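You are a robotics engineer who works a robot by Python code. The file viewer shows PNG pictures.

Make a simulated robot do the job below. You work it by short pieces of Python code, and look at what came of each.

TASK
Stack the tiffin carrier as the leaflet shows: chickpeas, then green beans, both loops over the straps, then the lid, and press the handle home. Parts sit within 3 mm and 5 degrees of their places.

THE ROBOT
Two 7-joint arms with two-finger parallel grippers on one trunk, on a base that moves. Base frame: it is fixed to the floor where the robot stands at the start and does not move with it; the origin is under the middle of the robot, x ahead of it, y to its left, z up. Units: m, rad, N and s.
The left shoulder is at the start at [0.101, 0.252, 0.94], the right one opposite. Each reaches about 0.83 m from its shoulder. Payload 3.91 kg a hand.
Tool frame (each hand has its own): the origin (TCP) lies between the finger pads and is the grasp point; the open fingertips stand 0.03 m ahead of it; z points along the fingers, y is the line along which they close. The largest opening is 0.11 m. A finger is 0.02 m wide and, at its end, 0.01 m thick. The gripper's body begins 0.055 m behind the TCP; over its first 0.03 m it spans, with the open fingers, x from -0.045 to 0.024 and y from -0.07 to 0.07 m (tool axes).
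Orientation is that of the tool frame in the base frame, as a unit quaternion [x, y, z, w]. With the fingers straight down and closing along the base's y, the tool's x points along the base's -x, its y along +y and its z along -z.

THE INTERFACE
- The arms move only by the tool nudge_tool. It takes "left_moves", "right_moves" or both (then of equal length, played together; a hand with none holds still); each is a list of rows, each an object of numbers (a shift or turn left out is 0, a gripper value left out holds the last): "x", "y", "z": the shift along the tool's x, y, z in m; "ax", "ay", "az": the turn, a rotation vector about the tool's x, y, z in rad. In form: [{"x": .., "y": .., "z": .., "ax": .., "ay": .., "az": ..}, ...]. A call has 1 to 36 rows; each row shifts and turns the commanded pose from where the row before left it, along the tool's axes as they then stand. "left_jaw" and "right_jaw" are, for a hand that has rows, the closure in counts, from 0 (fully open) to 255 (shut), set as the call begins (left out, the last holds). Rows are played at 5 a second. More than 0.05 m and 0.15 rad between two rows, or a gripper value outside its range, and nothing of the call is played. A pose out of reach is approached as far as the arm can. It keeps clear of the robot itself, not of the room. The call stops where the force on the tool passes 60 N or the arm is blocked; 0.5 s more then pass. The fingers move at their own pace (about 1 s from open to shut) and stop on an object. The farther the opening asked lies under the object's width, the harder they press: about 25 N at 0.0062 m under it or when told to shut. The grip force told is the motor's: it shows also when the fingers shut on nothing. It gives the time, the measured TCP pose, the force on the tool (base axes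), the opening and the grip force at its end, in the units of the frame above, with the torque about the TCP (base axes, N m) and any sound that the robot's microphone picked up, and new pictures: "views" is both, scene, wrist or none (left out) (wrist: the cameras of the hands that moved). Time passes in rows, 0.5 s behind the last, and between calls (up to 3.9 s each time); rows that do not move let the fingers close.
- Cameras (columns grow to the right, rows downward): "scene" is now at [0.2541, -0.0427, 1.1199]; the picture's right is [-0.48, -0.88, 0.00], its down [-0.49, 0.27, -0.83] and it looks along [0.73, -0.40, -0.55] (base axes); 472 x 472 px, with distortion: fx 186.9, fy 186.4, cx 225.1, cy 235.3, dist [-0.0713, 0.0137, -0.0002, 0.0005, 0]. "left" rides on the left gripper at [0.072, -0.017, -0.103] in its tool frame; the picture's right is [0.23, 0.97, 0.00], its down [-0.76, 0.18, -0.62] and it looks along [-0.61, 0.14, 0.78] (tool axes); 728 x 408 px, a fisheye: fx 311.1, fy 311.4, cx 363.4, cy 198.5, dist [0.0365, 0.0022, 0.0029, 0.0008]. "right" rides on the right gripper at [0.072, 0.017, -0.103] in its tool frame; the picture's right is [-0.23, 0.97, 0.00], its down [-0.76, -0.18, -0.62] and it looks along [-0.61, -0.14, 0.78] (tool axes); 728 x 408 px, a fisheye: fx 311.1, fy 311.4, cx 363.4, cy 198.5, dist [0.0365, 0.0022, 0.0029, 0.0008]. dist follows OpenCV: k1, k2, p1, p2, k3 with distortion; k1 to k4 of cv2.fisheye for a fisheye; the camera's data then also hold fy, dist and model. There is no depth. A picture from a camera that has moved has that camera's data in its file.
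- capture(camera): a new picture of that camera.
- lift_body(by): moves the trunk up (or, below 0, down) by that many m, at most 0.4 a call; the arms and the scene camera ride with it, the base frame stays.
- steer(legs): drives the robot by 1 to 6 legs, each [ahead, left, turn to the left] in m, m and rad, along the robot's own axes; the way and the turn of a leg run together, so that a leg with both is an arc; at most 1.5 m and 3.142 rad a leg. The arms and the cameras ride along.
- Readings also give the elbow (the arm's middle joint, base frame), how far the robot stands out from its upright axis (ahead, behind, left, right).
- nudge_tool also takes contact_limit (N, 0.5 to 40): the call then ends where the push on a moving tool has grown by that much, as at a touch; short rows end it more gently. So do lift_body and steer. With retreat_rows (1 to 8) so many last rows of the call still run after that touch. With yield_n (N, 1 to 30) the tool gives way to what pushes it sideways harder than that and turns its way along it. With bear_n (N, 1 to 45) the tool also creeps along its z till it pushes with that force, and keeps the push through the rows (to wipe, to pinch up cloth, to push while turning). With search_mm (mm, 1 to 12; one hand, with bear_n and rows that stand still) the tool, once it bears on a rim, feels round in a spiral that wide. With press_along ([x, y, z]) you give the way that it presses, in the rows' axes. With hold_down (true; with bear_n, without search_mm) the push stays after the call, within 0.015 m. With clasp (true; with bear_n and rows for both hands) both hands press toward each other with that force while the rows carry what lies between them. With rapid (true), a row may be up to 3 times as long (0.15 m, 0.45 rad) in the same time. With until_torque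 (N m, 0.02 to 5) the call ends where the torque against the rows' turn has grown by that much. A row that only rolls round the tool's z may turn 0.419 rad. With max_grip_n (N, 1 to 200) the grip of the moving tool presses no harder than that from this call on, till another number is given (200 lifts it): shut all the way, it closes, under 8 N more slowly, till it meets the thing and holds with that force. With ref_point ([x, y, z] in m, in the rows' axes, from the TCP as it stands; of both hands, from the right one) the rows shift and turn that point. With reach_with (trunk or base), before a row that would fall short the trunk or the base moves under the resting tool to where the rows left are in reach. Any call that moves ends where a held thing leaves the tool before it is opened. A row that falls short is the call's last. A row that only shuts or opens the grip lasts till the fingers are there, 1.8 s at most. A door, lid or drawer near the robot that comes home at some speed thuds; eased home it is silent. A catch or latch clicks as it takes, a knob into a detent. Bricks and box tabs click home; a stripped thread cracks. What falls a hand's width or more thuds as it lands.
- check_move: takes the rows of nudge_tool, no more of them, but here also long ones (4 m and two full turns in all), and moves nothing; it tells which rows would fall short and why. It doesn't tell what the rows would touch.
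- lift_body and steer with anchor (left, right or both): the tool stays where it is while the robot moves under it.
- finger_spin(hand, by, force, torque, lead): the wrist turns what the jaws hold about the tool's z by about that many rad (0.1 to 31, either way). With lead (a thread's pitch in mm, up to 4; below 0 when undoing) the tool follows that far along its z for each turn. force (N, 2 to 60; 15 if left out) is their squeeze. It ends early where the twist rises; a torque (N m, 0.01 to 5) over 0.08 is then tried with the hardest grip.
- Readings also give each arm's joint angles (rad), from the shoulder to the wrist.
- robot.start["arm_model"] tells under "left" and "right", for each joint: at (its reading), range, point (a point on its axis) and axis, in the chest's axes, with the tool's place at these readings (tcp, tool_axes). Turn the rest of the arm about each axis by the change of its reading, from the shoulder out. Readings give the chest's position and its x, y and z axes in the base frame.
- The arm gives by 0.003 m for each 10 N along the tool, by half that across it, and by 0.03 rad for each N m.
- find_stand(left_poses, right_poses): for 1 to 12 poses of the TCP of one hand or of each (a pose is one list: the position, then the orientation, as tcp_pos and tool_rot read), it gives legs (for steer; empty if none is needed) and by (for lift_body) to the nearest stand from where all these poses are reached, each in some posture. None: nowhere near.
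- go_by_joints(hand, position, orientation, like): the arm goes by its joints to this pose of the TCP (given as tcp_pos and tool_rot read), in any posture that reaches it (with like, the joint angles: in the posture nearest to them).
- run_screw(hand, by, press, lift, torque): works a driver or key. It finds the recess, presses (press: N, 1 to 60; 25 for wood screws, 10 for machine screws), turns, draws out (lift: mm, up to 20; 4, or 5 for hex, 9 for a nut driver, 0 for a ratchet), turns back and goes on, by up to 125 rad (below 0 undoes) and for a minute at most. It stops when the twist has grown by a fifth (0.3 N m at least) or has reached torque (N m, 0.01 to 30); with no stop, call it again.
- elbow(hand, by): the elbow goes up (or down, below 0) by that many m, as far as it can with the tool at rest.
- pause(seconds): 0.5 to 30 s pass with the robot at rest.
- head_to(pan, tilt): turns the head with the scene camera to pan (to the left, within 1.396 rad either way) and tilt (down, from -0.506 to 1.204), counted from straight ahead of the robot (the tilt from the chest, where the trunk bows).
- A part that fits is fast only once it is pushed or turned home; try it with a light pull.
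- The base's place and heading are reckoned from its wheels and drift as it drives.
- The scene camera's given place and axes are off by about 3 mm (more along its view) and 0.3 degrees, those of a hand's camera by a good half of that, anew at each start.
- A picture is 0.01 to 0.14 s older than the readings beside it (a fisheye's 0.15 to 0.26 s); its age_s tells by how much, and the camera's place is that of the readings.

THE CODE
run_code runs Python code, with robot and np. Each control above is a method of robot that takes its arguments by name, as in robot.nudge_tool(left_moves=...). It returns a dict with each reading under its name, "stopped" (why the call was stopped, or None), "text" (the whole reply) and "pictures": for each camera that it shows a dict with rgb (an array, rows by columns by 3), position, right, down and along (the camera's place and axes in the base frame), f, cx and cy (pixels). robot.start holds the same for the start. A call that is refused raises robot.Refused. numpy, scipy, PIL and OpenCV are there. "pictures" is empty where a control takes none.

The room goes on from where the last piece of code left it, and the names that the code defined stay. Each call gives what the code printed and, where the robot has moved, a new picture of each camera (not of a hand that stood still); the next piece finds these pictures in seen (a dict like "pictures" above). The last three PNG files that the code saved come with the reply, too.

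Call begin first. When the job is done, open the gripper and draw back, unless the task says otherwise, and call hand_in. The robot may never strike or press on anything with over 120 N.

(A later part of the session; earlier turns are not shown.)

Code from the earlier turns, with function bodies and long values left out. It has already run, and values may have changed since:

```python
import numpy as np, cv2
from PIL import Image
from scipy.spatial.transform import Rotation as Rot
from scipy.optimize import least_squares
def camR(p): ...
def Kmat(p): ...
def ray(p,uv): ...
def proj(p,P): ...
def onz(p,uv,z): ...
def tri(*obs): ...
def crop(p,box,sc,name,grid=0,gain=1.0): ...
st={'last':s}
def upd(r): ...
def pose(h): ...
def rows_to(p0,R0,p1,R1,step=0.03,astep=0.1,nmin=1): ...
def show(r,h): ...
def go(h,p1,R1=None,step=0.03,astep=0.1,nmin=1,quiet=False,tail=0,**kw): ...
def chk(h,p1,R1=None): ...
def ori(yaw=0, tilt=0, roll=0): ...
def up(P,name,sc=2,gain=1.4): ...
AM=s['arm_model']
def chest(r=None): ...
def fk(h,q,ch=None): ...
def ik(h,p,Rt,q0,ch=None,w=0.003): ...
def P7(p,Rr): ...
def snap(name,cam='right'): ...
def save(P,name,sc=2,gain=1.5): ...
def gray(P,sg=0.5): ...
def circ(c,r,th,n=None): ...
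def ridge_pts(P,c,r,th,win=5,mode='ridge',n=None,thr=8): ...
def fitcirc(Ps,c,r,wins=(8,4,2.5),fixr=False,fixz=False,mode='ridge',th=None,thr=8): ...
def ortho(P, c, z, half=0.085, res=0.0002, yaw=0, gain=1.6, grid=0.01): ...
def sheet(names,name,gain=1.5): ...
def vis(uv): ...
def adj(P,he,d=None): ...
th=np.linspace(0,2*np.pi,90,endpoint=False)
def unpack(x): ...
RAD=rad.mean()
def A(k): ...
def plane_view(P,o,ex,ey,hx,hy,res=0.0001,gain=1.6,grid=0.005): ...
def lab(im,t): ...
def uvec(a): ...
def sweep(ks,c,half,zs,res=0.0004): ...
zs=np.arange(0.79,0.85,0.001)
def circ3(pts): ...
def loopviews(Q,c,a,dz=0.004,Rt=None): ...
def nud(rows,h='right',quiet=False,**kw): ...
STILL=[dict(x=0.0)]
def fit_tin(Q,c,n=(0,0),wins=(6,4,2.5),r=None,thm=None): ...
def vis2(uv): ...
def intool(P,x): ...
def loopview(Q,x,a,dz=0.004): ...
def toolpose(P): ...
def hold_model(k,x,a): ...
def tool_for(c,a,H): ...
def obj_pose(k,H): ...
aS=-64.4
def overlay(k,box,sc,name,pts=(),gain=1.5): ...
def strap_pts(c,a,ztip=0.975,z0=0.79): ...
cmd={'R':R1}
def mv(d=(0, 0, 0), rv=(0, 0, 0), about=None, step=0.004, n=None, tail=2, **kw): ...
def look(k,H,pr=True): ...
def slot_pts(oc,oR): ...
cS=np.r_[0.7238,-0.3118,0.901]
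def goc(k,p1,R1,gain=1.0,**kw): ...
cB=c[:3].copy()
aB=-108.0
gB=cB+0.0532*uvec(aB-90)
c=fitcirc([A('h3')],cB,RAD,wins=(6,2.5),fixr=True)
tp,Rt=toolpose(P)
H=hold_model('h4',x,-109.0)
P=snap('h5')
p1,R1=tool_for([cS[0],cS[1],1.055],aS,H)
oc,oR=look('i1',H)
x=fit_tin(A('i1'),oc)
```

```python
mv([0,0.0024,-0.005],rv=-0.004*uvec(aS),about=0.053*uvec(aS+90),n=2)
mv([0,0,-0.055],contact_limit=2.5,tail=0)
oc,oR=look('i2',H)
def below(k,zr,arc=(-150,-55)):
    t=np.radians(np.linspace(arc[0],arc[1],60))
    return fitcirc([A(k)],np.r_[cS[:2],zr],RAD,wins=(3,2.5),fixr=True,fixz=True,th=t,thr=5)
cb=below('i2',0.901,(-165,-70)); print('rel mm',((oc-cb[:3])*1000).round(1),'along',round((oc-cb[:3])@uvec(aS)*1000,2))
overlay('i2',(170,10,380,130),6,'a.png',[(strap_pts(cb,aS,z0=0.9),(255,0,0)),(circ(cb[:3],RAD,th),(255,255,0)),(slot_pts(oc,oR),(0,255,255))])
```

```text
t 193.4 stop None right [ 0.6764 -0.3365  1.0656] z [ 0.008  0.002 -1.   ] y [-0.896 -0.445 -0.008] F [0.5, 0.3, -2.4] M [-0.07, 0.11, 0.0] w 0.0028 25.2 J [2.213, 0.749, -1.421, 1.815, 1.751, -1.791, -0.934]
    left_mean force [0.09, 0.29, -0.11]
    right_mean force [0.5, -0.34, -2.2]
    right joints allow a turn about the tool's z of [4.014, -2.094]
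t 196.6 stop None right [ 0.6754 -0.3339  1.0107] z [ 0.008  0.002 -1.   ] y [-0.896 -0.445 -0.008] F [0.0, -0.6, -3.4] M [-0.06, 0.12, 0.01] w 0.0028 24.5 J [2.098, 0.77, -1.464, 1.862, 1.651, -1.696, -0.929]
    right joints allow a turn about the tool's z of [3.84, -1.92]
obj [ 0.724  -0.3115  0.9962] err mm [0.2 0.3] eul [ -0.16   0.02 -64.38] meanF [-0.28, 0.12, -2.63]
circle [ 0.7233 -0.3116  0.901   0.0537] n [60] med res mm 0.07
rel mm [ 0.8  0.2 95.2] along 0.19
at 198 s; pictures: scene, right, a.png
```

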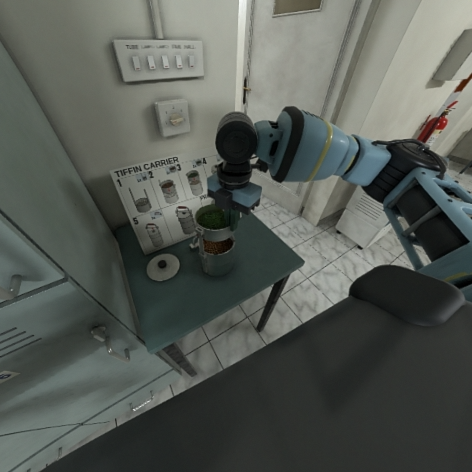

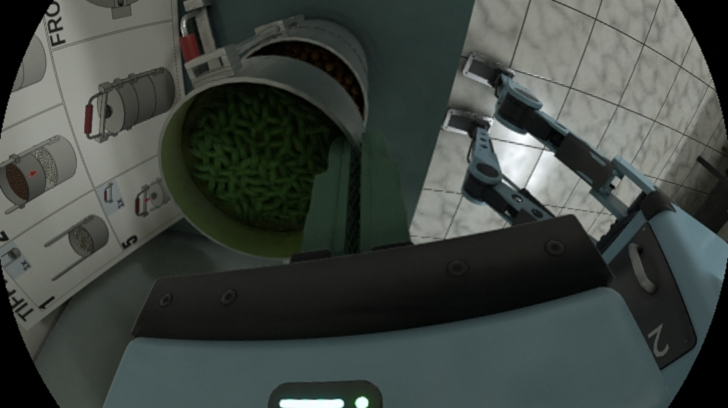

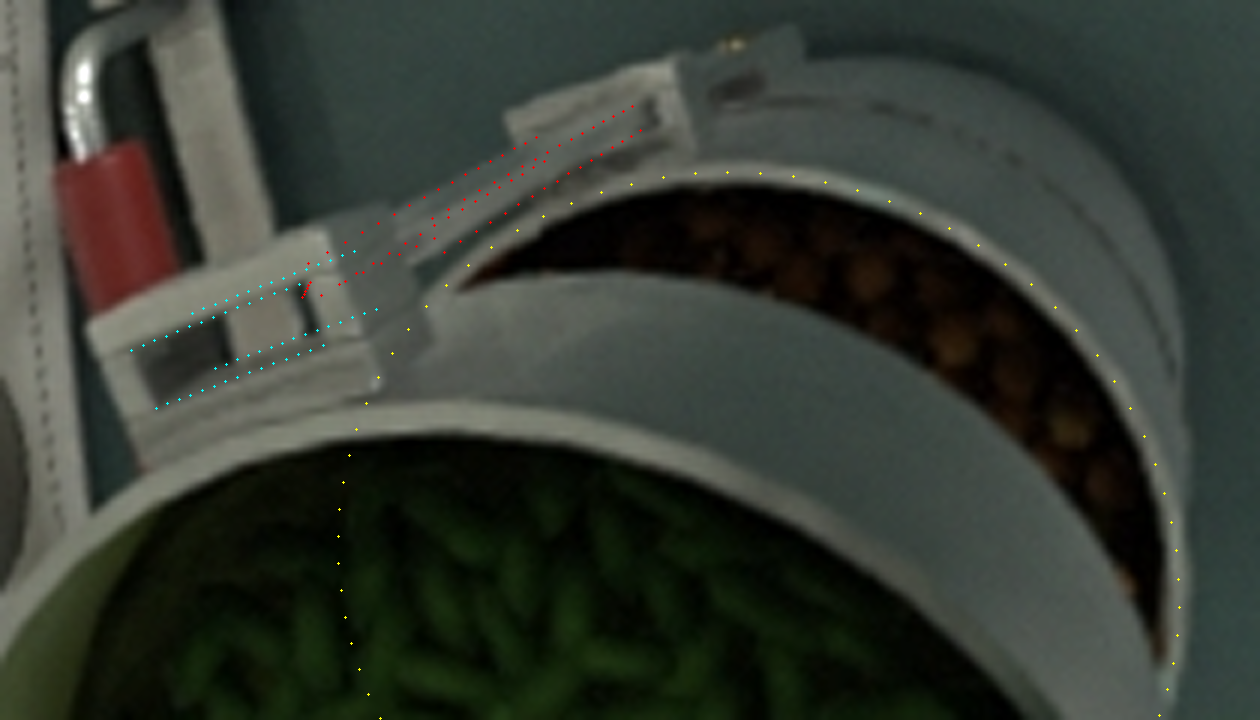

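```python
mv([-0.0006,-0.0003,-0.002],n=1)
r=mv([0,0,-0.034],step=0.002,contact_limit=2.5,tail=0)
oc,oR=look('i3',H)
overlay('i3',(130,10,400,290),4,'a.png',[(slot_pts(oc,oR),(0,255,255))])
S2=snap('s1','scene'); crop(S2,(170,170,270,290),8,'b.png',gain=1.5)
```

```text
t 198.3 stop None right [ 0.676  -0.3359  1.0084] z [ 0.008  0.002 -1.   ] y [-0.896 -0.445 -0.008] F [-0.4, 0.5, -2.0] M [-0.09, 0.15, -0.01] w 0.0028 24.8 J [2.094, 0.77, -1.464, 1.862, 1.648, -1.695, -0.929]
    left_mean force [-0.33, 0.33, 0.17]
    right_mean force [0.12, -0.09, -2.63]
    right joints allow a turn about the tool's z of [3.84, -1.92]
t 202.0 stop None right [ 0.6761 -0.3365  0.974 ] z [ 0.007  0.    -1.   ] y [-0.896 -0.445 -0.007] F [0.1, 0.2, -2.5] M [-0.01, 0.11, -0.04] w 0.0028 25.1 J [2.033, 0.778, -1.487, 1.874, 1.587, -1.644, -0.93]
    right joints allow a turn about the tool's z of [3.84, -1.92]
obj [ 0.724  -0.3111  0.9608] err mm [0.2 0.7] eul [ -0.15  -0.07 -64.33] meanF [0.34, 0.07, -2.89]
at 204 s; pictures: scene, right, a.png, b.png
```

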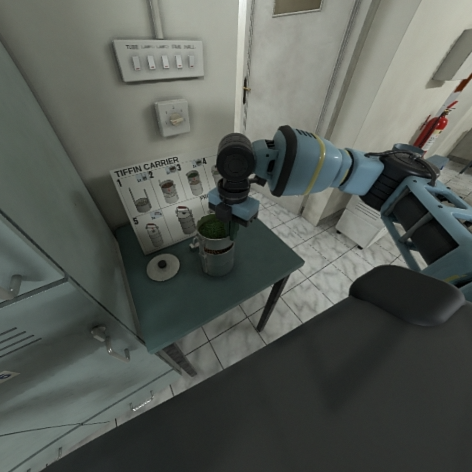

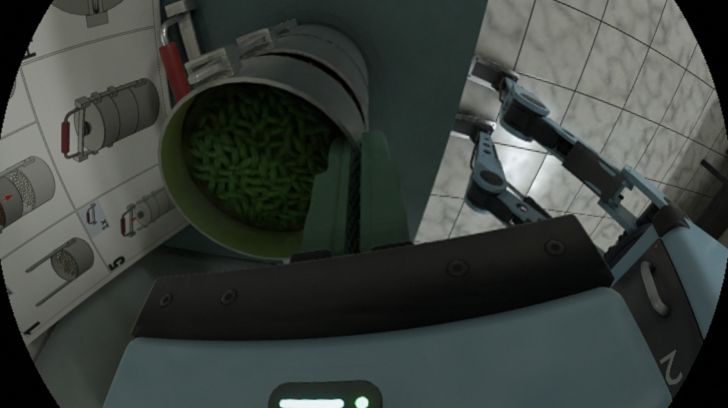

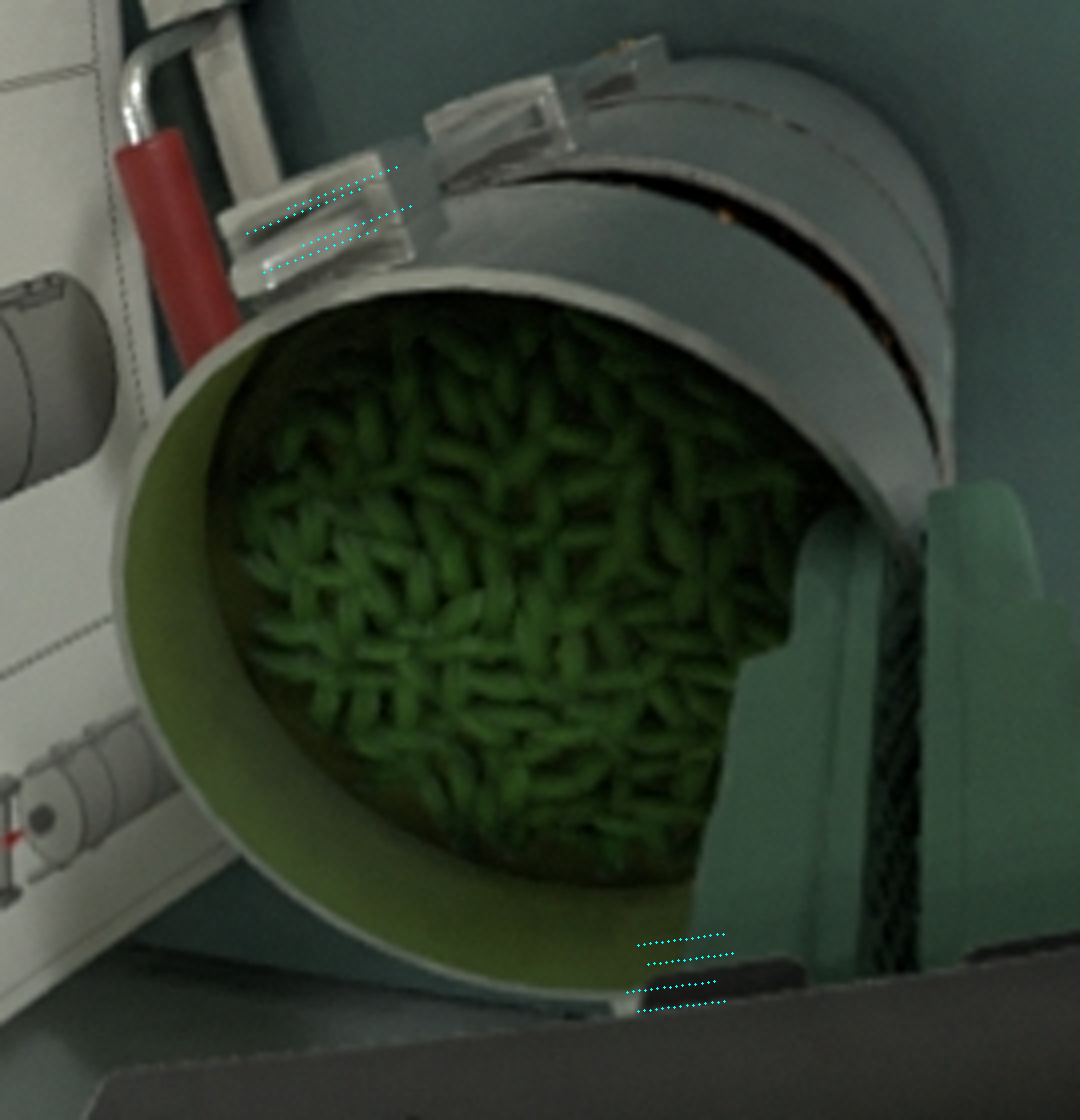

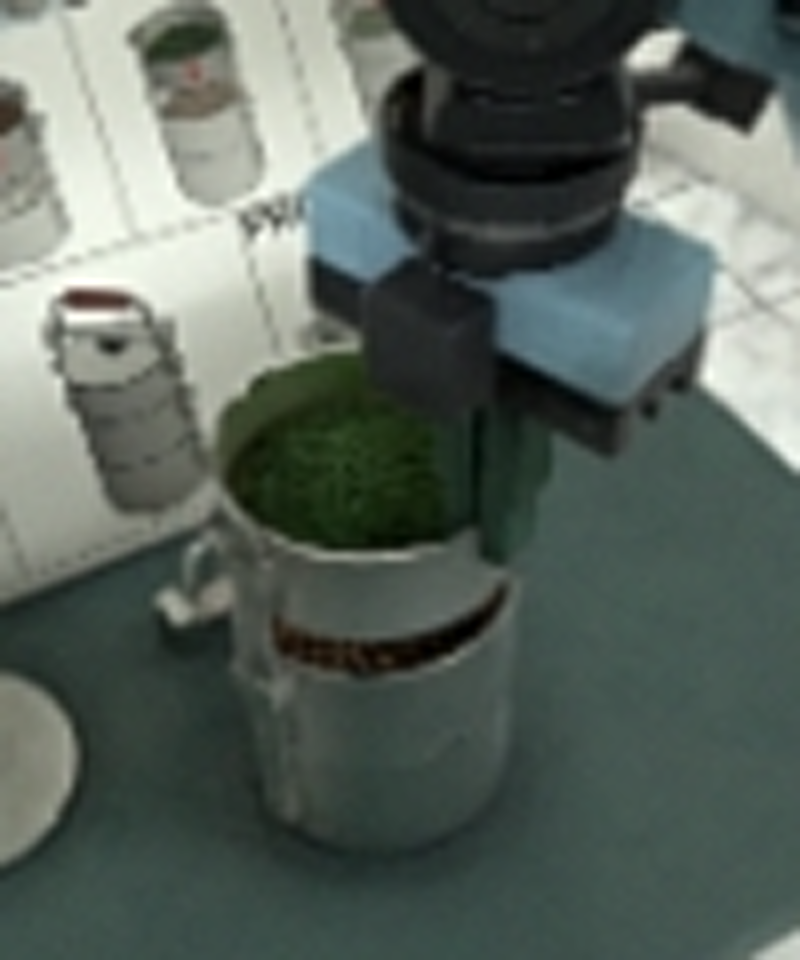

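```python
r=mv([0,0,-0.023],step=0.001,contact_limit=4,tail=0)
for i in range(5):
    r=mv([0,0,-0.001],tail=4)
    if r['right_mean force'][2]>0.0: break
oc,oR=look('i4',H)
x=fit_tin(A('i4'),oc)
overlay('i4',(130,10,400,290),4,'a.png',[])
```

```text
t 208.8 stop stopped in row 21 (right hand): the force on the tool changed by as much as was asked; the commanded pose now lies on the row's line, as far along as the tool got right [ 0.6761 -0.3359  0.9568] z [ 0.008  0.002 -1.   ] y [-0.896 -0.445 -0.008] F [-0.8, 0.0, -2.0] M [-0.08, 0.12, 0.01] w 0.0028 24.9 J [1.997, 0.782, -1.499, 1.88, 1.552, -1.616, -0.93]
    right joints allow a turn about the tool's z of [3.84, -1.92]
    stopped in row 21 (right hand) the force on the tool changed by as much as was asked; the commanded pose now lies on the row's line, as far along as the tool got
t 209.8 stop None right [ 0.676  -0.3358  0.9562] z [ 0.008  0.002 -1.   ] y [-0.896 -0.445 -0.008] F [-1.7, -0.5, -0.9] M [-0.08, 0.12, -0.01] w 0.0028 25.0 J [1.997, 0.778, -1.499, 1.876, 1.552, -1.616, -0.934]
    left_mean force [-0.07, -0.21, -0.01]
    right_mean force [-1.48, -0.41, -0.23]
    right joints allow a turn about the tool's z of [3.84, -1.92]
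t 210.9 stop None right [ 0.6759 -0.3358  0.9562] z [ 0.008  0.002 -1.   ] y [-0.896 -0.445 -0.008] F [0.2, -0.1, 3.1] M [-0.04, 0.15, 0.02] w 0.0028 24.5 J [1.997, 0.78, -1.499, 1.878, 1.55, -1.616, -0.932]
    left_mean force [0.16, 0.01, -0.02]
    right_mean force [-0.17, 0.18, 2.55]
    right joints allow a turn about the tool's z of [3.84, -1.92]
obj [ 0.7243 -0.3111  0.9412] err mm [0.5 0.7] eul [ -0.02   0.06 -64.35] meanF [0.03, -0.19, 2.29]
tin c [ 0.7241 -0.311   0.9412] tilt deg [0.11 0.1 ] n 89 res 0.085
at 212 s; pictures: scene, right, a.png
```

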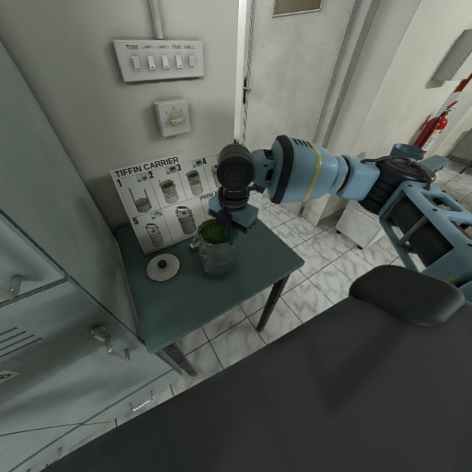

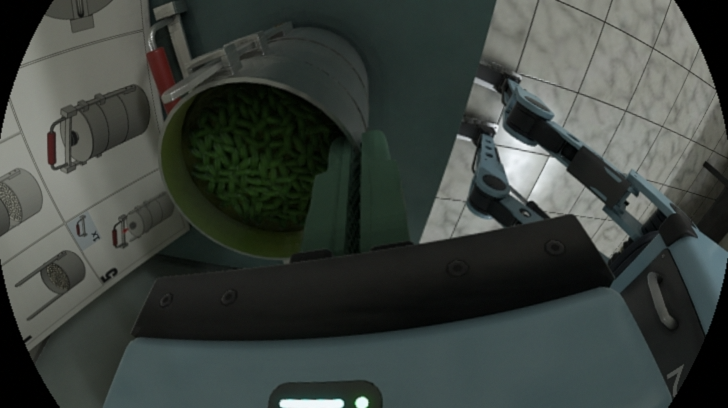

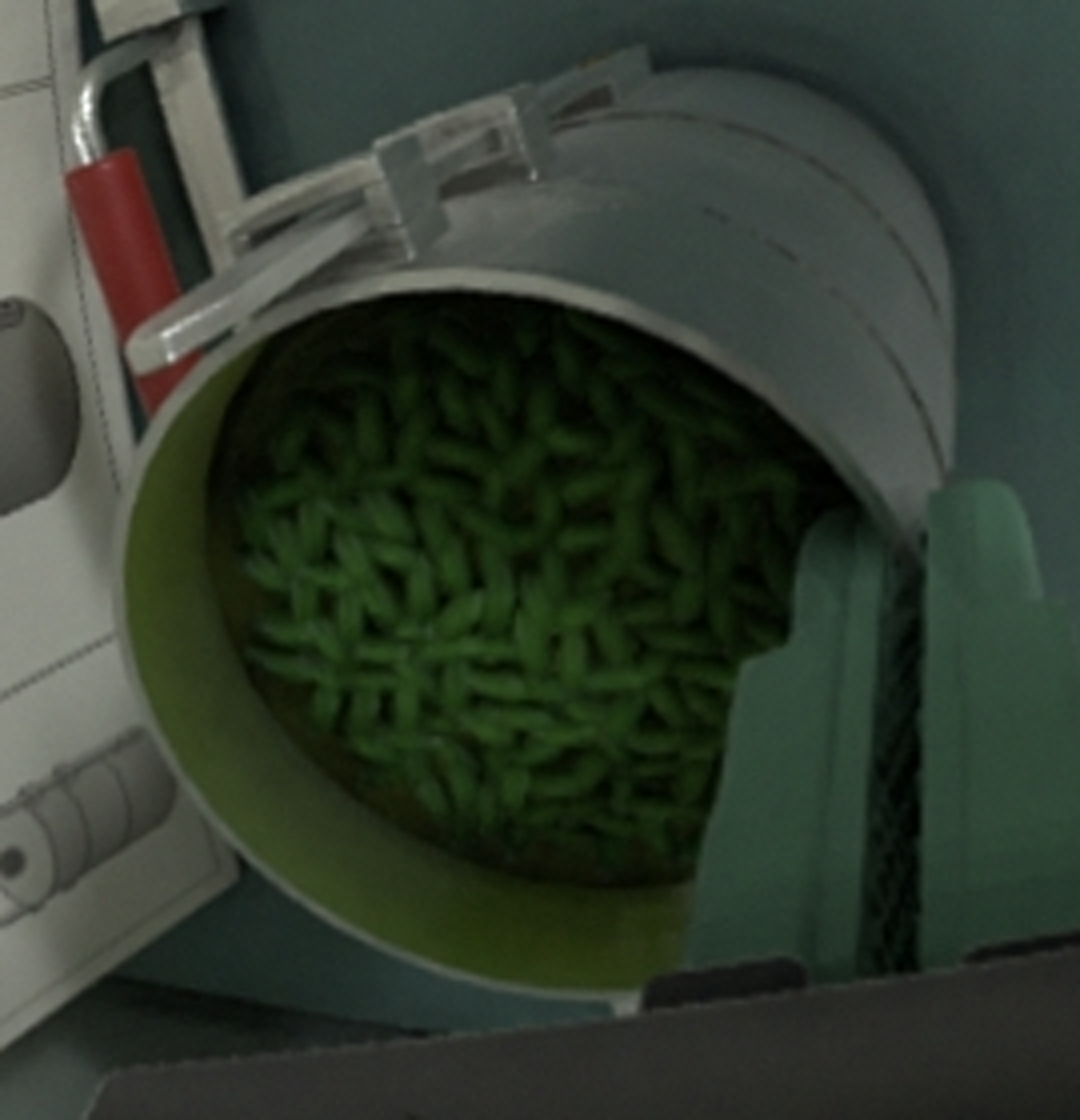

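```python
nud(STILL*5,right_jaw=200)
mv([0,0,0.03],step=0.005,contact_limit=4,tail=0)
mv([0,0,0.08],step=0.02)
go('right',[0.70,-0.37,1.07],ori(75),tail=2,right_jaw=0); snap('j1')
go('right',[0.71,-0.32,1.07],ori(10),tail=2); snap('j2')
c3=fitcirc([A('j1'),A('j2')],np.r_[cS[:2],0.941],RAD,wins=(5,2.5),fixr=True)
im1=overlay('j1',(230,10,470,230),3,None,[]); im2=overlay('j2',(250,0,490,220),3,None,[])
Image.fromarray(np.hstack([im1,im2])).save('a.png')
ks=['b2','b3','c2','c3','h1']
print(onz(A('c3'),[(292,140),(378,138),(335,100),(335,177)],0.785))
cl=fitcirc([A(k) for k in ks],[0.783,-0.142,0.786],0.055,wins=(6,4,2.5),mode='out')
print('knob top',tri((A('b2'),(509,32)),(A('c2'),(234,76)),(A('c3'),(334,147)),(A('h1'),(187,175)),(A('h2'),(150,209))))
Image.fromarray(np.hstack([overlay('h2',(90,130,230,260),5,None,[]),overlay('i3' if False else 'h1',(130,100,270,230),5,None,[])])).save('b.png')
```

```text
t 213.8 stop None right [ 0.6757 -0.336   0.9562] z [ 0.008  0.002 -1.   ] y [-0.896 -0.445 -0.008] F [0.1, 0.0, -0.3] M [0.01, -0.01, 0.0] w 0.0239 0.1 J [1.997, 0.78, -1.499, 1.878, 1.55, -1.616, -0.932]
    left_mean force [-0.03, 0.17, -0.01]
    right_mean force [-0.06, 0.01, -0.21]
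    right joints allow a turn about the tool's z of [3.84, -1.92]
t 215.3 stop None right [ 0.6762 -0.3352  0.9848] z [ 0.008  0.002 -1.   ] y [-0.896 -0.445 -0.008] F [0.4, 0.1, 0.4] M [0.0, -0.02, 0.03] w 0.0239 0.1 J [2.037, 0.777, -1.464, 1.873, 1.597, -1.669, -0.93]
    right joints allow a turn about the tool's z of [3.84, -1.92]
t 216.6 stop None right [ 0.6776 -0.3359  1.065 ] z [ 0.008  0.002 -1.   ] y [-0.896 -0.445 -0.008] F [1.3, 0.0, 0.6] M [0.01, -0.02, 0.02] w 0.0239 0.0 J [2.187, 0.745, -1.401, 1.813, 1.737, -1.799, -0.934]
    left_mean force [-0.07, 0.22, 0.32]
    right_mean force [0.1, -0.26, 0.53]
    right joints allow a turn about the tool's z of [4.014, -2.094]
t 218.7 stop None right [ 0.6986 -0.37    1.0702] z [ 0.006 -0.001 -1.   ] y [-0.965  0.261 -0.006] F [0.8, -0.3, -0.2] M [-0.03, 0.0, -0.02] w 0.1096 0.1 J [2.208, 0.785, -1.429, 1.721, 1.726, -1.805, -0.339]
    left_mean force [-0.07, 0.17, -0.2]
    right_mean force [-0.31, 0.07, 0.04]
    right joints allow a turn about the tool's z of [3.316, -2.618]
t 222.6 stop None right [ 0.7098 -0.3187  1.0681] z [-0.005 -0.008 -1.   ] y [-0.168  0.986 -0.007] F [-0.4, 0.5, 0.4] M [0.0, 0.01, -0.02] w 0.1096 0.1 J [2.211, 0.646, -1.475, 1.644, 1.733, -1.77, 0.853]
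    left_mean force [-0.38, -0.05, 0.0]
    right_mean force [0.1, 0.52, -0.03]
    right joints allow a turn about the tool's z of [2.094, -3.84]
circle [ 0.7241 -0.3114  0.9405  0.0537] n [103, 120] med res mm 0.41
[[ 0.8361 -0.1648  0.785 ]
 [ 0.7358 -0.114   0.785 ]
 [ 0.7584 -0.185   0.785 ]
 [ 0.8161 -0.0872  0.785 ]]
circle [ 0.7856 -0.1387  0.7906  0.055 ] n [85, 120, 120, 120, 120] med res mm 0.23
knob top (array([ 0.7854, -0.1392,  0.8071]), [array([ 0.3, -0.8]), array([ 0.3, -0.4]), array([-0.5, -0.1]), array([0.4, 0.3]), array([-0.6,  0.1])])
at 224 s; pictures: scene, right, a.png, b.png
```

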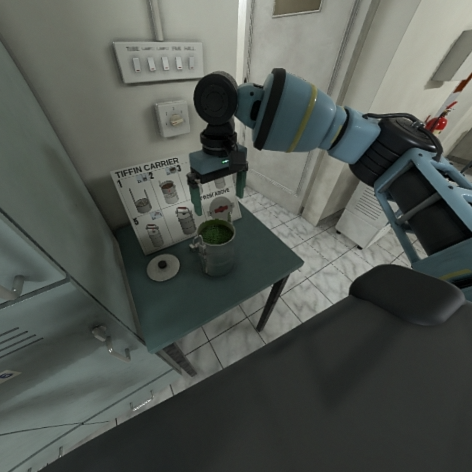

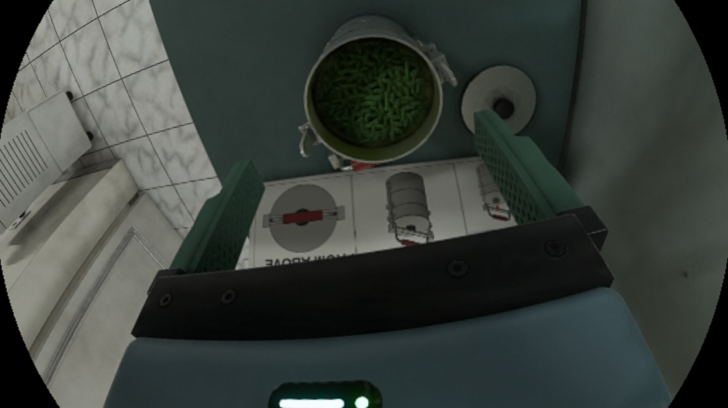

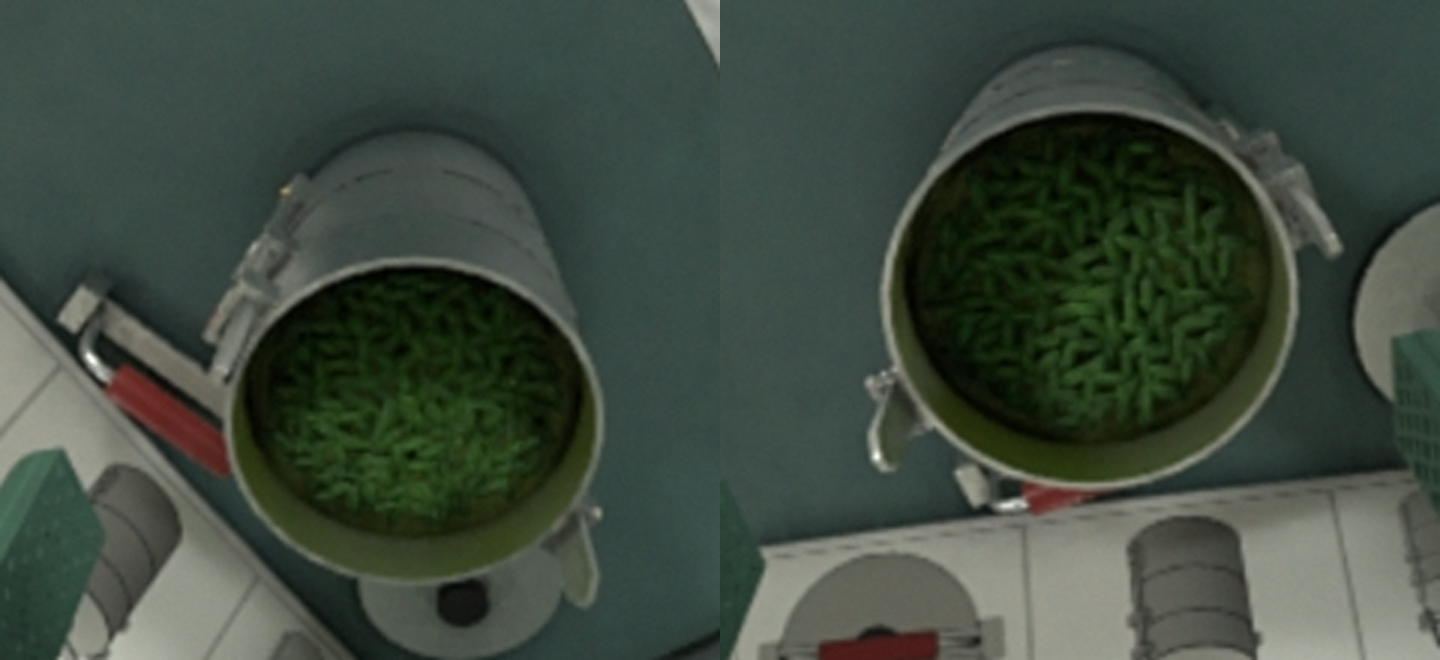

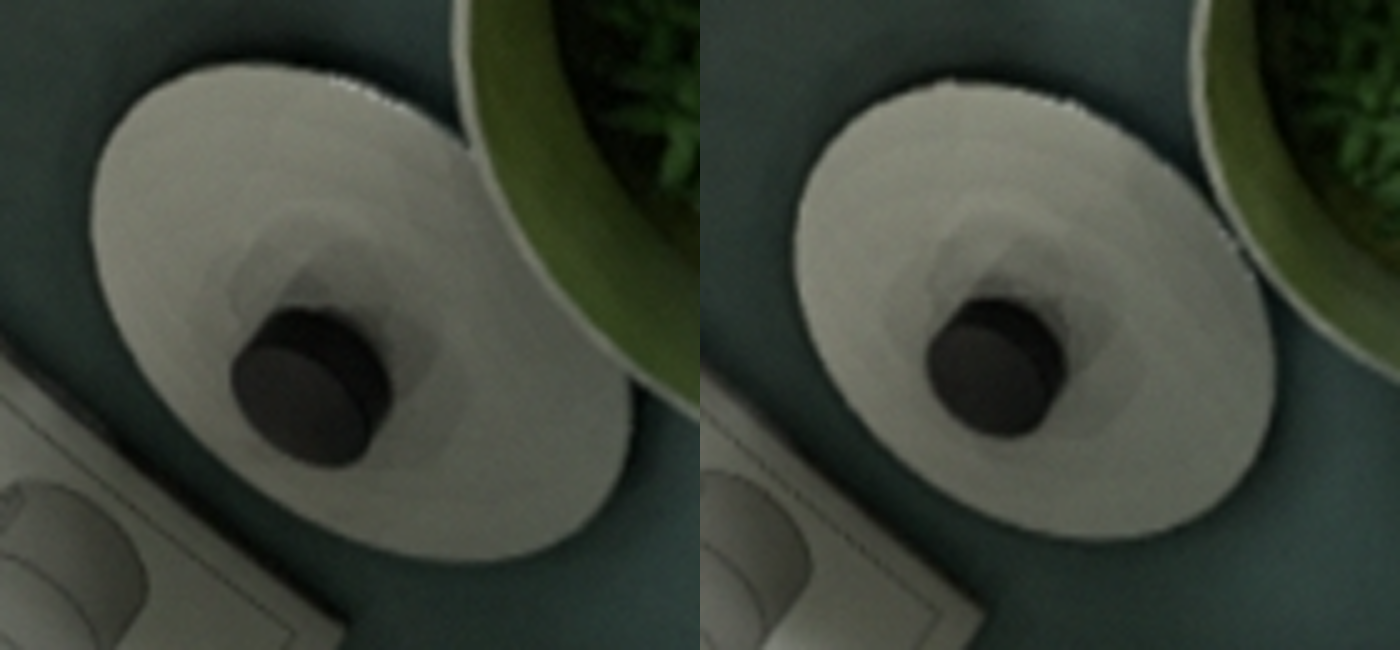

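```python
cS=np.r_[0.7240,-0.3114,0.941]
cL=np.array([0.7855,-0.139,0.7906])
def segd(P,a,b):
    t=np.clip((P-a)@(b-a)/((b-a)@(b-a)),0,1); return np.linalg.norm(P-(a+t[:,None]*(b-a)),axis=1)
def obst():
    return np.vstack([circ(cS,0.056,th),[np.r_[cS[:2],0.975]+0.061*uvec(aS),np.r_[cS[:2],0.975]-0.061*uvec(aS)]])
def clear(q,ch=None):
    pts=fk('right',q,ch)[2]; O=obst()
    return round(min(segd(O,pts[3],pts[4]).min(),segd(O,pts[4],pts[5]).min()),3),pts[3].round(3)
q=np.array(st['last']['right_joint angles']); print(clear(q))
for p in ([0.76,-0.2,1.06],[0.785,-0.139,1.0],[0.785,-0.139,0.92],[0.785,-0.139,0.87],[0.785,-0.139,0.823]):
    q,e=ik('right',np.array(p),ori(0),q); print(p,q.round(2),round(e,4),clear(q))
chk('right',[0.785,-0.139,1.03],ori(0))
r=robot.check_move(right_moves=rows_to(*pose('right'),[0.785,-0.139,1.03],ori(0),0.05,0.15)+[dict(z=0.0414)]*5); print(r['text'])
```

```text
(np.float64(0.283), array([ 0.528, -0.56 ,  1.197]))
[0.76, -0.2, 1.06] [ 2.2   0.26 -1.51  1.25  1.69 -1.72  1.01] 0.0 (np.float64(0.261), array([ 0.573, -0.441,  1.2  ]))
[0.785, -0.139, 1.0] [ 2.11  0.05 -1.56  0.99  1.63 -1.63  0.95] 0.0 (np.float64(0.206), array([ 0.582, -0.37 ,  1.171]))
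[0.785, -0.139, 0.92] [ 1.99  0.05 -1.62  1.    1.57 -1.51  0.95] 0.0 (np.float64(0.144), array([ 0.582, -0.371,  1.129]))
[0.785, -0.139, 0.87] [ 1.92  0.04 -1.65  0.96  1.53 -1.43  0.93] 0.0 (np.float64(0.104), array([ 0.58 , -0.366,  1.103]))
[0.785, -0.139, 0.823] [ 1.84  0.01 -1.68  0.89  1.5  -1.37  0.9 ] 0.0 (np.float64(0.067), array([ 0.575, -0.356,  1.078]))
every row is in reach
every row is in reach
at 224 s; pictures: scene
```

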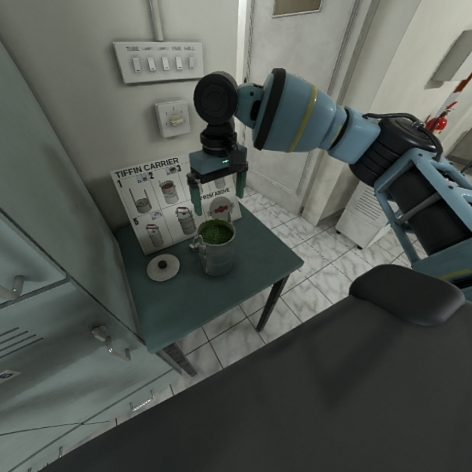

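```python
def ik3(p,Rt,q0,j3,ch=None):
    lo,hi=np.array(AM['right']['range']).T; q0=np.clip(q0,lo+.011,hi-.011)
    def f(q):
        a,b,_=fk('right',q,ch)
        return np.r_[a-p,0.3*(Rot.from_matrix(b).inv()*Rt).as_rotvec(),0.1*(q[2]-j3)]
    so=least_squares(f,q0,bounds=(lo+.01,hi-.01)); return so.x,np.linalg.norm(so.fun)
for z in (0.823,0.92):
  for j3 in (-1.68,-1.9,-2.1,-2.3,-2.5):
    qq,e=ik3(np.array([0.785,-0.139,z]),ori(0),q,j3); print(z,j3,qq.round(2),round(e,4),clear(qq))
go('right',[0.76,-0.20,1.06],ori(0),tail=1,right_jaw=140)
go('right',[0.785,-0.139,0.97],ori(0),step=0.015,tail=1)
print(clear(st['last']['right_joint angles']))
r=upd(robot.elbow(hand='right',by=0.08)); show(r,'right'); print(r['right_elbow'],clear(r['right_joint angles']))
```

```text
0.823 -1.68 [ 1.84  0.01 -1.68  0.89  1.49 -1.37  0.9 ] 0.0 (np.float64(0.067), array([ 0.575, -0.356,  1.078]))
0.823 -1.9 [ 1.94 -0.01 -1.9   0.89  1.71 -1.26  0.9 ] 0.0 (np.float64(0.081), array([ 0.579, -0.35 ,  1.103]))
0.823 -2.1 [ 2.02 -0.05 -2.1   0.89  1.92 -1.16  0.87] 0.0 (np.float64(0.093), array([ 0.58 , -0.34 ,  1.125]))
0.823 -2.3 [ 2.1  -0.11 -2.3   0.89  2.14 -1.07  0.82] 0.0 (np.float64(0.104), array([ 0.578, -0.325,  1.146]))
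0.823 -2.5 [ 2.16 -0.18 -2.5   0.89  2.39 -0.99  0.75] 0.0 (np.float64(0.113), array([ 0.573, -0.307,  1.162]))
0.92 -1.68 [ 2.02  0.05 -1.68  1.    1.62 -1.48  0.95] 0.0 (np.float64(0.148), array([ 0.583, -0.37 ,  1.138]))
0.92 -1.9 [ 2.13  0.03 -1.9   1.    1.84 -1.36  0.93] 0.0 (np.float64(0.163), array([ 0.581, -0.364,  1.168]))
0.92 -2.1 [ 2.23 -0.02 -2.1   1.    2.04 -1.25  0.89] 0.0 (np.float64(0.174), array([ 0.578, -0.352,  1.193]))
0.92 -2.3 [ 2.31 -0.08 -2.3   1.    2.27 -1.16  0.82] 0.0 (np.float64(0.183), array([ 0.571, -0.335,  1.216]))
0.92 -2.5 [ 2.39 -0.16 -2.5   1.    2.51 -1.08  0.73] 0.0 (np.float64(0.189), array([ 0.562, -0.313,  1.234]))
t 225.3 stop None right [ 0.7598 -0.2019  1.0631] z [-0.     0.006 -1.   ] y [-0.006  1.     0.006] F [-0.1, -0.1, 0.1] M [0.0, 0.05, -0.04] w 0.0498 0.2 J [2.227, 0.269, -1.51, 1.258, 1.714, -1.728, 1.005]
    right joints allow a turn about the tool's z of [1.92, -4.014]
t 227.3 stop None right [ 0.7856 -0.1396  0.9693] z [-0.002  0.006 -1.   ] y [0.    1.    0.006] F [0.4, -0.9, 0.4] M [0.03, 0.04, 0.02] w 0.0498 0.2 J [2.061, 0.056, -1.567, 1.005, 1.597, -1.59, 0.956]
    right joints allow a turn about the tool's z of [2.094, -3.84]
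(np.float64(0.182), array([ 0.584, -0.372,  1.153]))
t 228.9 stop None right [ 0.7857 -0.1395  0.9688] z [-0.002 -0.004 -1.   ] y [-0.     1.    -0.004] F [0.6, -0.3, -0.3] M [0.01, 0.01, 0.01] w 0.0498 0.1 J [2.367, -0.047, -2.197, 1.004, 2.227, -1.267, 0.841]
[0.5692, -0.3436, 1.2324] (np.float64(0.22), array([ 0.568, -0.342,  1.233]))
at 229 s; pictures: scene, right
```

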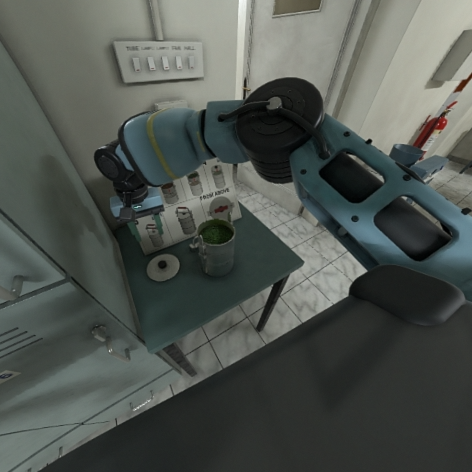

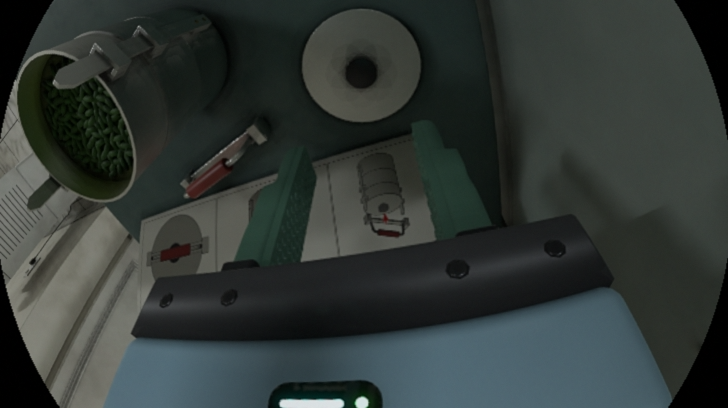

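```python
r=upd(robot.elbow(hand='right',by=0.02)); print(r['right_joint angles'],clear(r['right_joint angles']))
P=snap('k1'); fitcirc([A('k1')],cL,0.055,wins=(5,2.5),mode='out',fixr=True)
r=goc('k1',[cL[0],cL[1],0.90],ori(0),step=0.01); print(clear(r['right_joint angles']))
P=snap('k2'); c=fitcirc([A('k2')],cL,0.055,wins=(5,2.5),mode='out',fixr=True)
save(P,'a.png')
S2=snap('s1','scene'); crop(S2,(80,100,320,340),4,'b.png',gain=1.5)
```

```text
[2.436, -0.096, -2.344, 1.007, 2.398, -1.206, 0.78] (np.float64(0.226), array([ 0.561, -0.33 ,  1.249]))
circle [ 0.7862 -0.1388  0.7907  0.055 ] n [120] med res mm 0.09
t 233.2 stop None right [ 0.7856 -0.1387  0.8999] z [ 0.006 -0.    -1.   ] y [0.002 1.    0.   ] F [0.6, 0.3, 0.3] M [-0.02, -0.01, 0.01] w 0.0498 0.1 J [2.269, -0.04, -2.199, 1.019, 2.131, -1.182, 0.876]
    left_mean force [-0.03, 0.16, 0.17]
    right_mean force [0.17, 0.46, -0.1]
    right joints allow a turn about the tool's z of [2.269, -3.84]
(np.float64(0.161), array([ 0.579, -0.345,  1.189]))
circle [ 0.7858 -0.1378  0.7894  0.055 ] n [114] med res mm 0.07
at 235 s; pictures: scene, right, a.png, b.png
```

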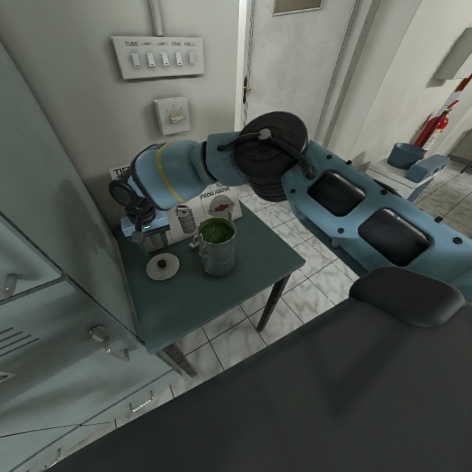

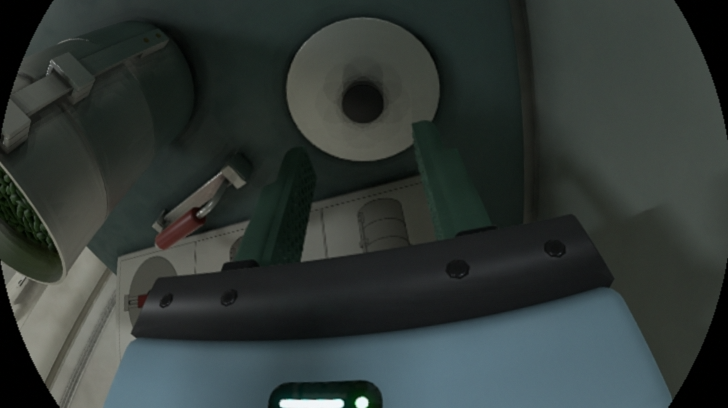

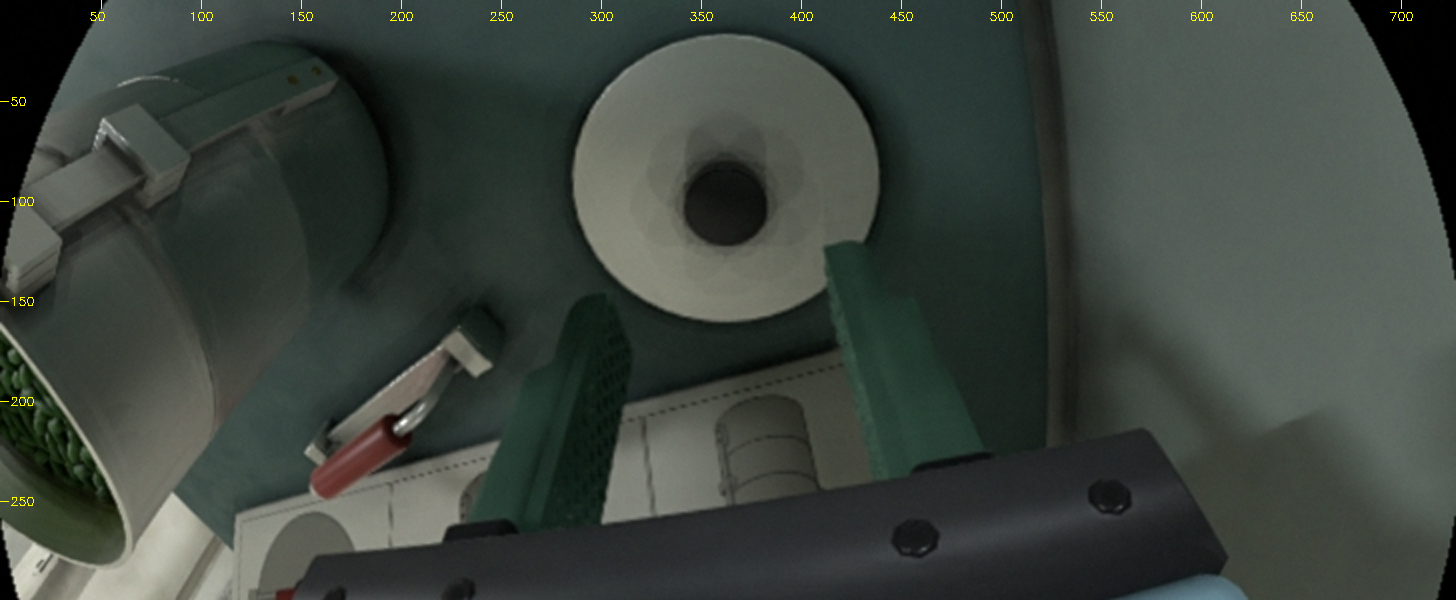

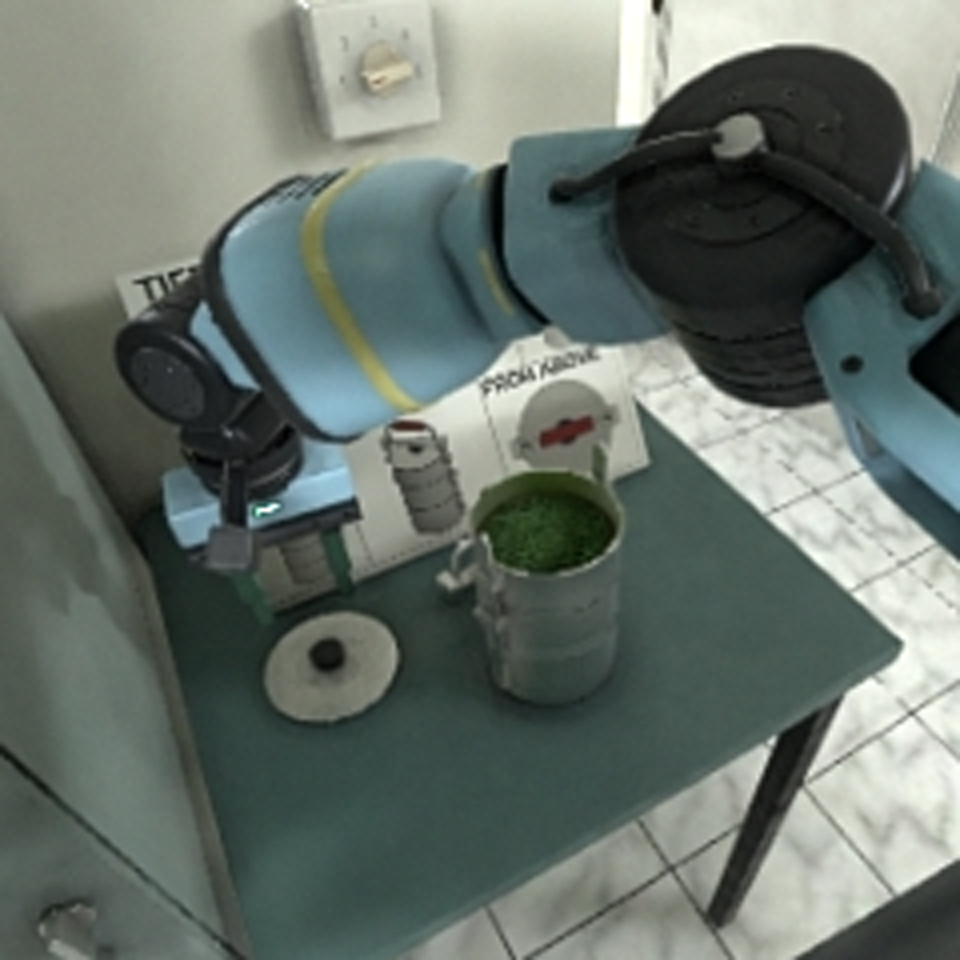

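```python
cL=np.array([0.7858,-0.1385,0.790])
r=goc('k2',[cL[0],cL[1],0.85],ori(0),step=0.017,tail=1); print(clear(r['right_joint angles']))
r=upd(robot.elbow(hand='right',by=0.045)); print(r['right_joint angles'],clear(r['right_joint angles']))
P=snap('k3')
def fit_lid(k,c,excl=None,**kw):
    return fitcirc([A(k)],c,0.055,wins=(5,2.5),mode='out',fixr=True,**kw)
c=fit_lid('k3',cL); tp,Rt=toolpose(P); print('in tool',Rt.inv().apply(c[:3]-tp),Rt.as_matrix()[:,2])
S2=snap('s1','scene'); crop(S2,(80,100,320,340),4,'b.png',gain=1.5)
```

```text
t 236.3 stop None right [ 0.7854 -0.1399  0.8505] z [ 0.004  0.    -1.   ] y [0. 1. 0.] F [0.3, -0.3, -0.3] M [0.0, 0.01, -0.01] w 0.0498 0.0 J [2.18, -0.037, -2.175, 0.99, 2.042, -1.154, 0.89]
    right joints allow a turn about the tool's z of [2.269, -3.84]
(np.float64(0.119), array([ 0.585, -0.347,  1.153]))
[2.274, -0.143, -2.463, 0.979, 2.382, -1.021, 0.777] (np.float64(0.133), array([ 0.576, -0.316,  1.182]))
circle [ 0.7869 -0.1382  0.7907  0.055 ] n [100] med res mm 0.07
in tool [-0.0002  0.0019  0.0613] [ 0.0027 -0.0019 -1.    ]
at 240 s; pictures: scene, right, b.png
```

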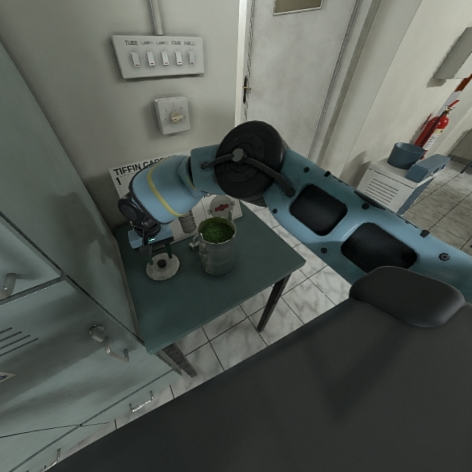

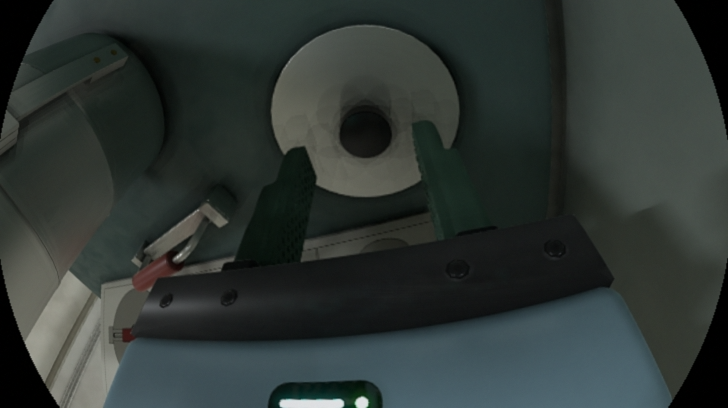

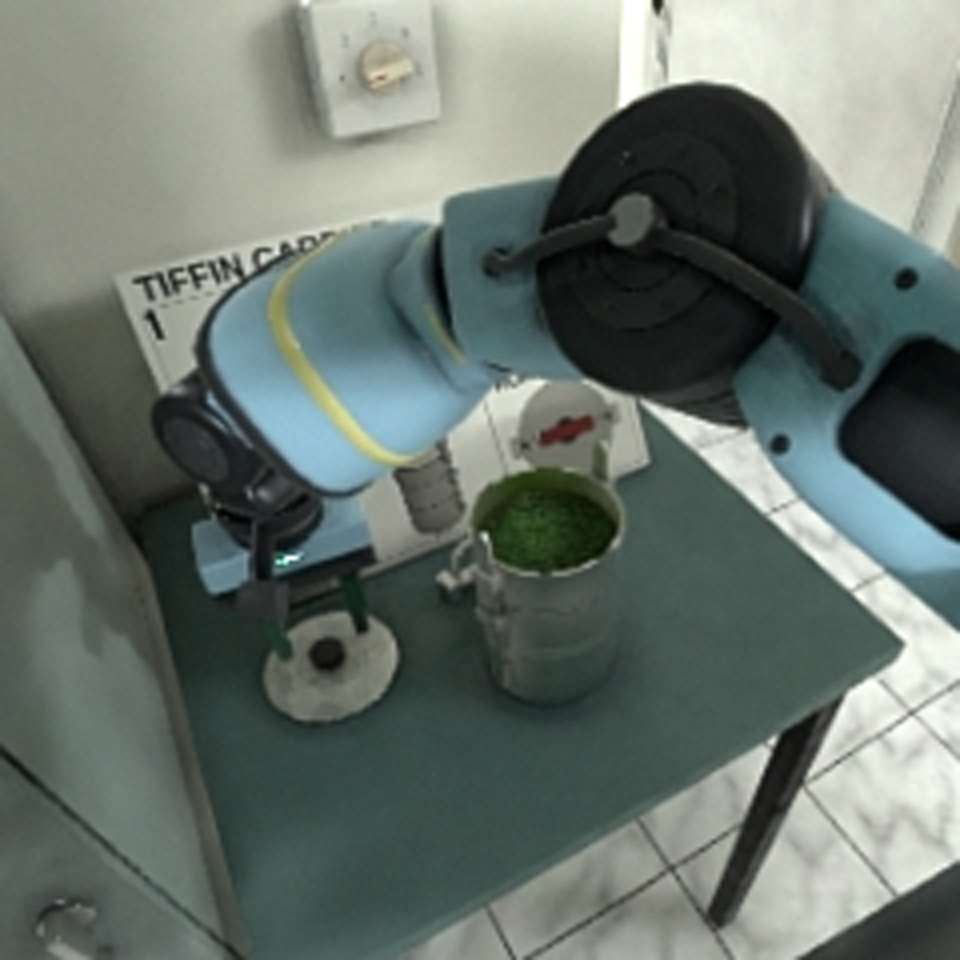

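```python
cmd['R']=Rt
r=mv([0.0,0.0015,-0.0285],step=0.007,contact_limit=3,tail=0); print(clear(r['right_joint angles']))
P=snap('k4'); c=fit_lid('k4',cL); tp,Rt=toolpose(P); it=Rt.inv().apply(c[:3]-tp); print('in tool',it,Rt.as_matrix()[:,2])
if abs(it[0])<0.003 and abs(it[1])<0.003 and it[2]<0.037:
    r=nud(STILL*6,right_jaw=255); print(clear(r['right_joint angles']))
    r=mv([0,0,0.04],step=0.008,tail=2); print(clear(r['right_joint angles']))
    P=snap('k5'); save(P,'a.png')
```

```text
t 241.2 stop None right [ 0.7844 -0.1369  0.8231] z [ 0.004 -0.    -1.   ] y [0.002 1.    0.   ] F [0.4, 0.0, 0.8] M [-0.01, -0.01, 0.01] w 0.0498 0.0 J [2.206, -0.12, -2.375, 0.951, 2.246, -1.04, 0.824]
    right joints allow a turn about the tool's z of [2.269, -3.84]
(np.float64(0.109), array([ 0.581, -0.321,  1.152]))
circle [ 0.7855 -0.1382  0.7895  0.055 ] n [99] med res mm 0.05
in tool [-0.0003 -0.001   0.0327] [ 0.      0.0004 -1.    ]
t 243.7 stop None right [ 0.7844 -0.1369  0.8232] z [ 0.004 -0.    -1.   ] y [0.002 1.    0.   ] F [0.1, 0.1, 0.5] M [0.0, 0.0, 0.0] w 0.027 25.2 J [2.206, -0.12, -2.375, 0.951, 2.246, -1.04, 0.824]
    left_mean force [-0.11, 0.05, 0.06]
    right_mean force [0.24, 0.19, -0.03]
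    right joints allow a turn about the tool's z of [2.269, -3.84]
(np.float64(0.109), array([ 0.581, -0.321,  1.152]))
t 245.3 stop None right [ 0.786  -0.1363  0.862 ] z [ 0.004 -0.    -1.   ] y [0.002 1.    0.   ] F [0.3, 0.1, -0.7] M [0.02, 0.0, 0.0] w 0.027 25.0 J [2.187, -0.059, -2.213, 0.972, 2.096, -1.143, 0.873]
    left_mean force [0.14, -0.26, -0.3]
    right_mean force [-0.15, 0.1, -0.86]
    right joints allow a turn about the tool's z of [2.269, -3.84]
(np.float64(0.131), array([ 0.582, -0.34 ,  1.165]))
at 246 s; pictures: scene, right, a.png
```

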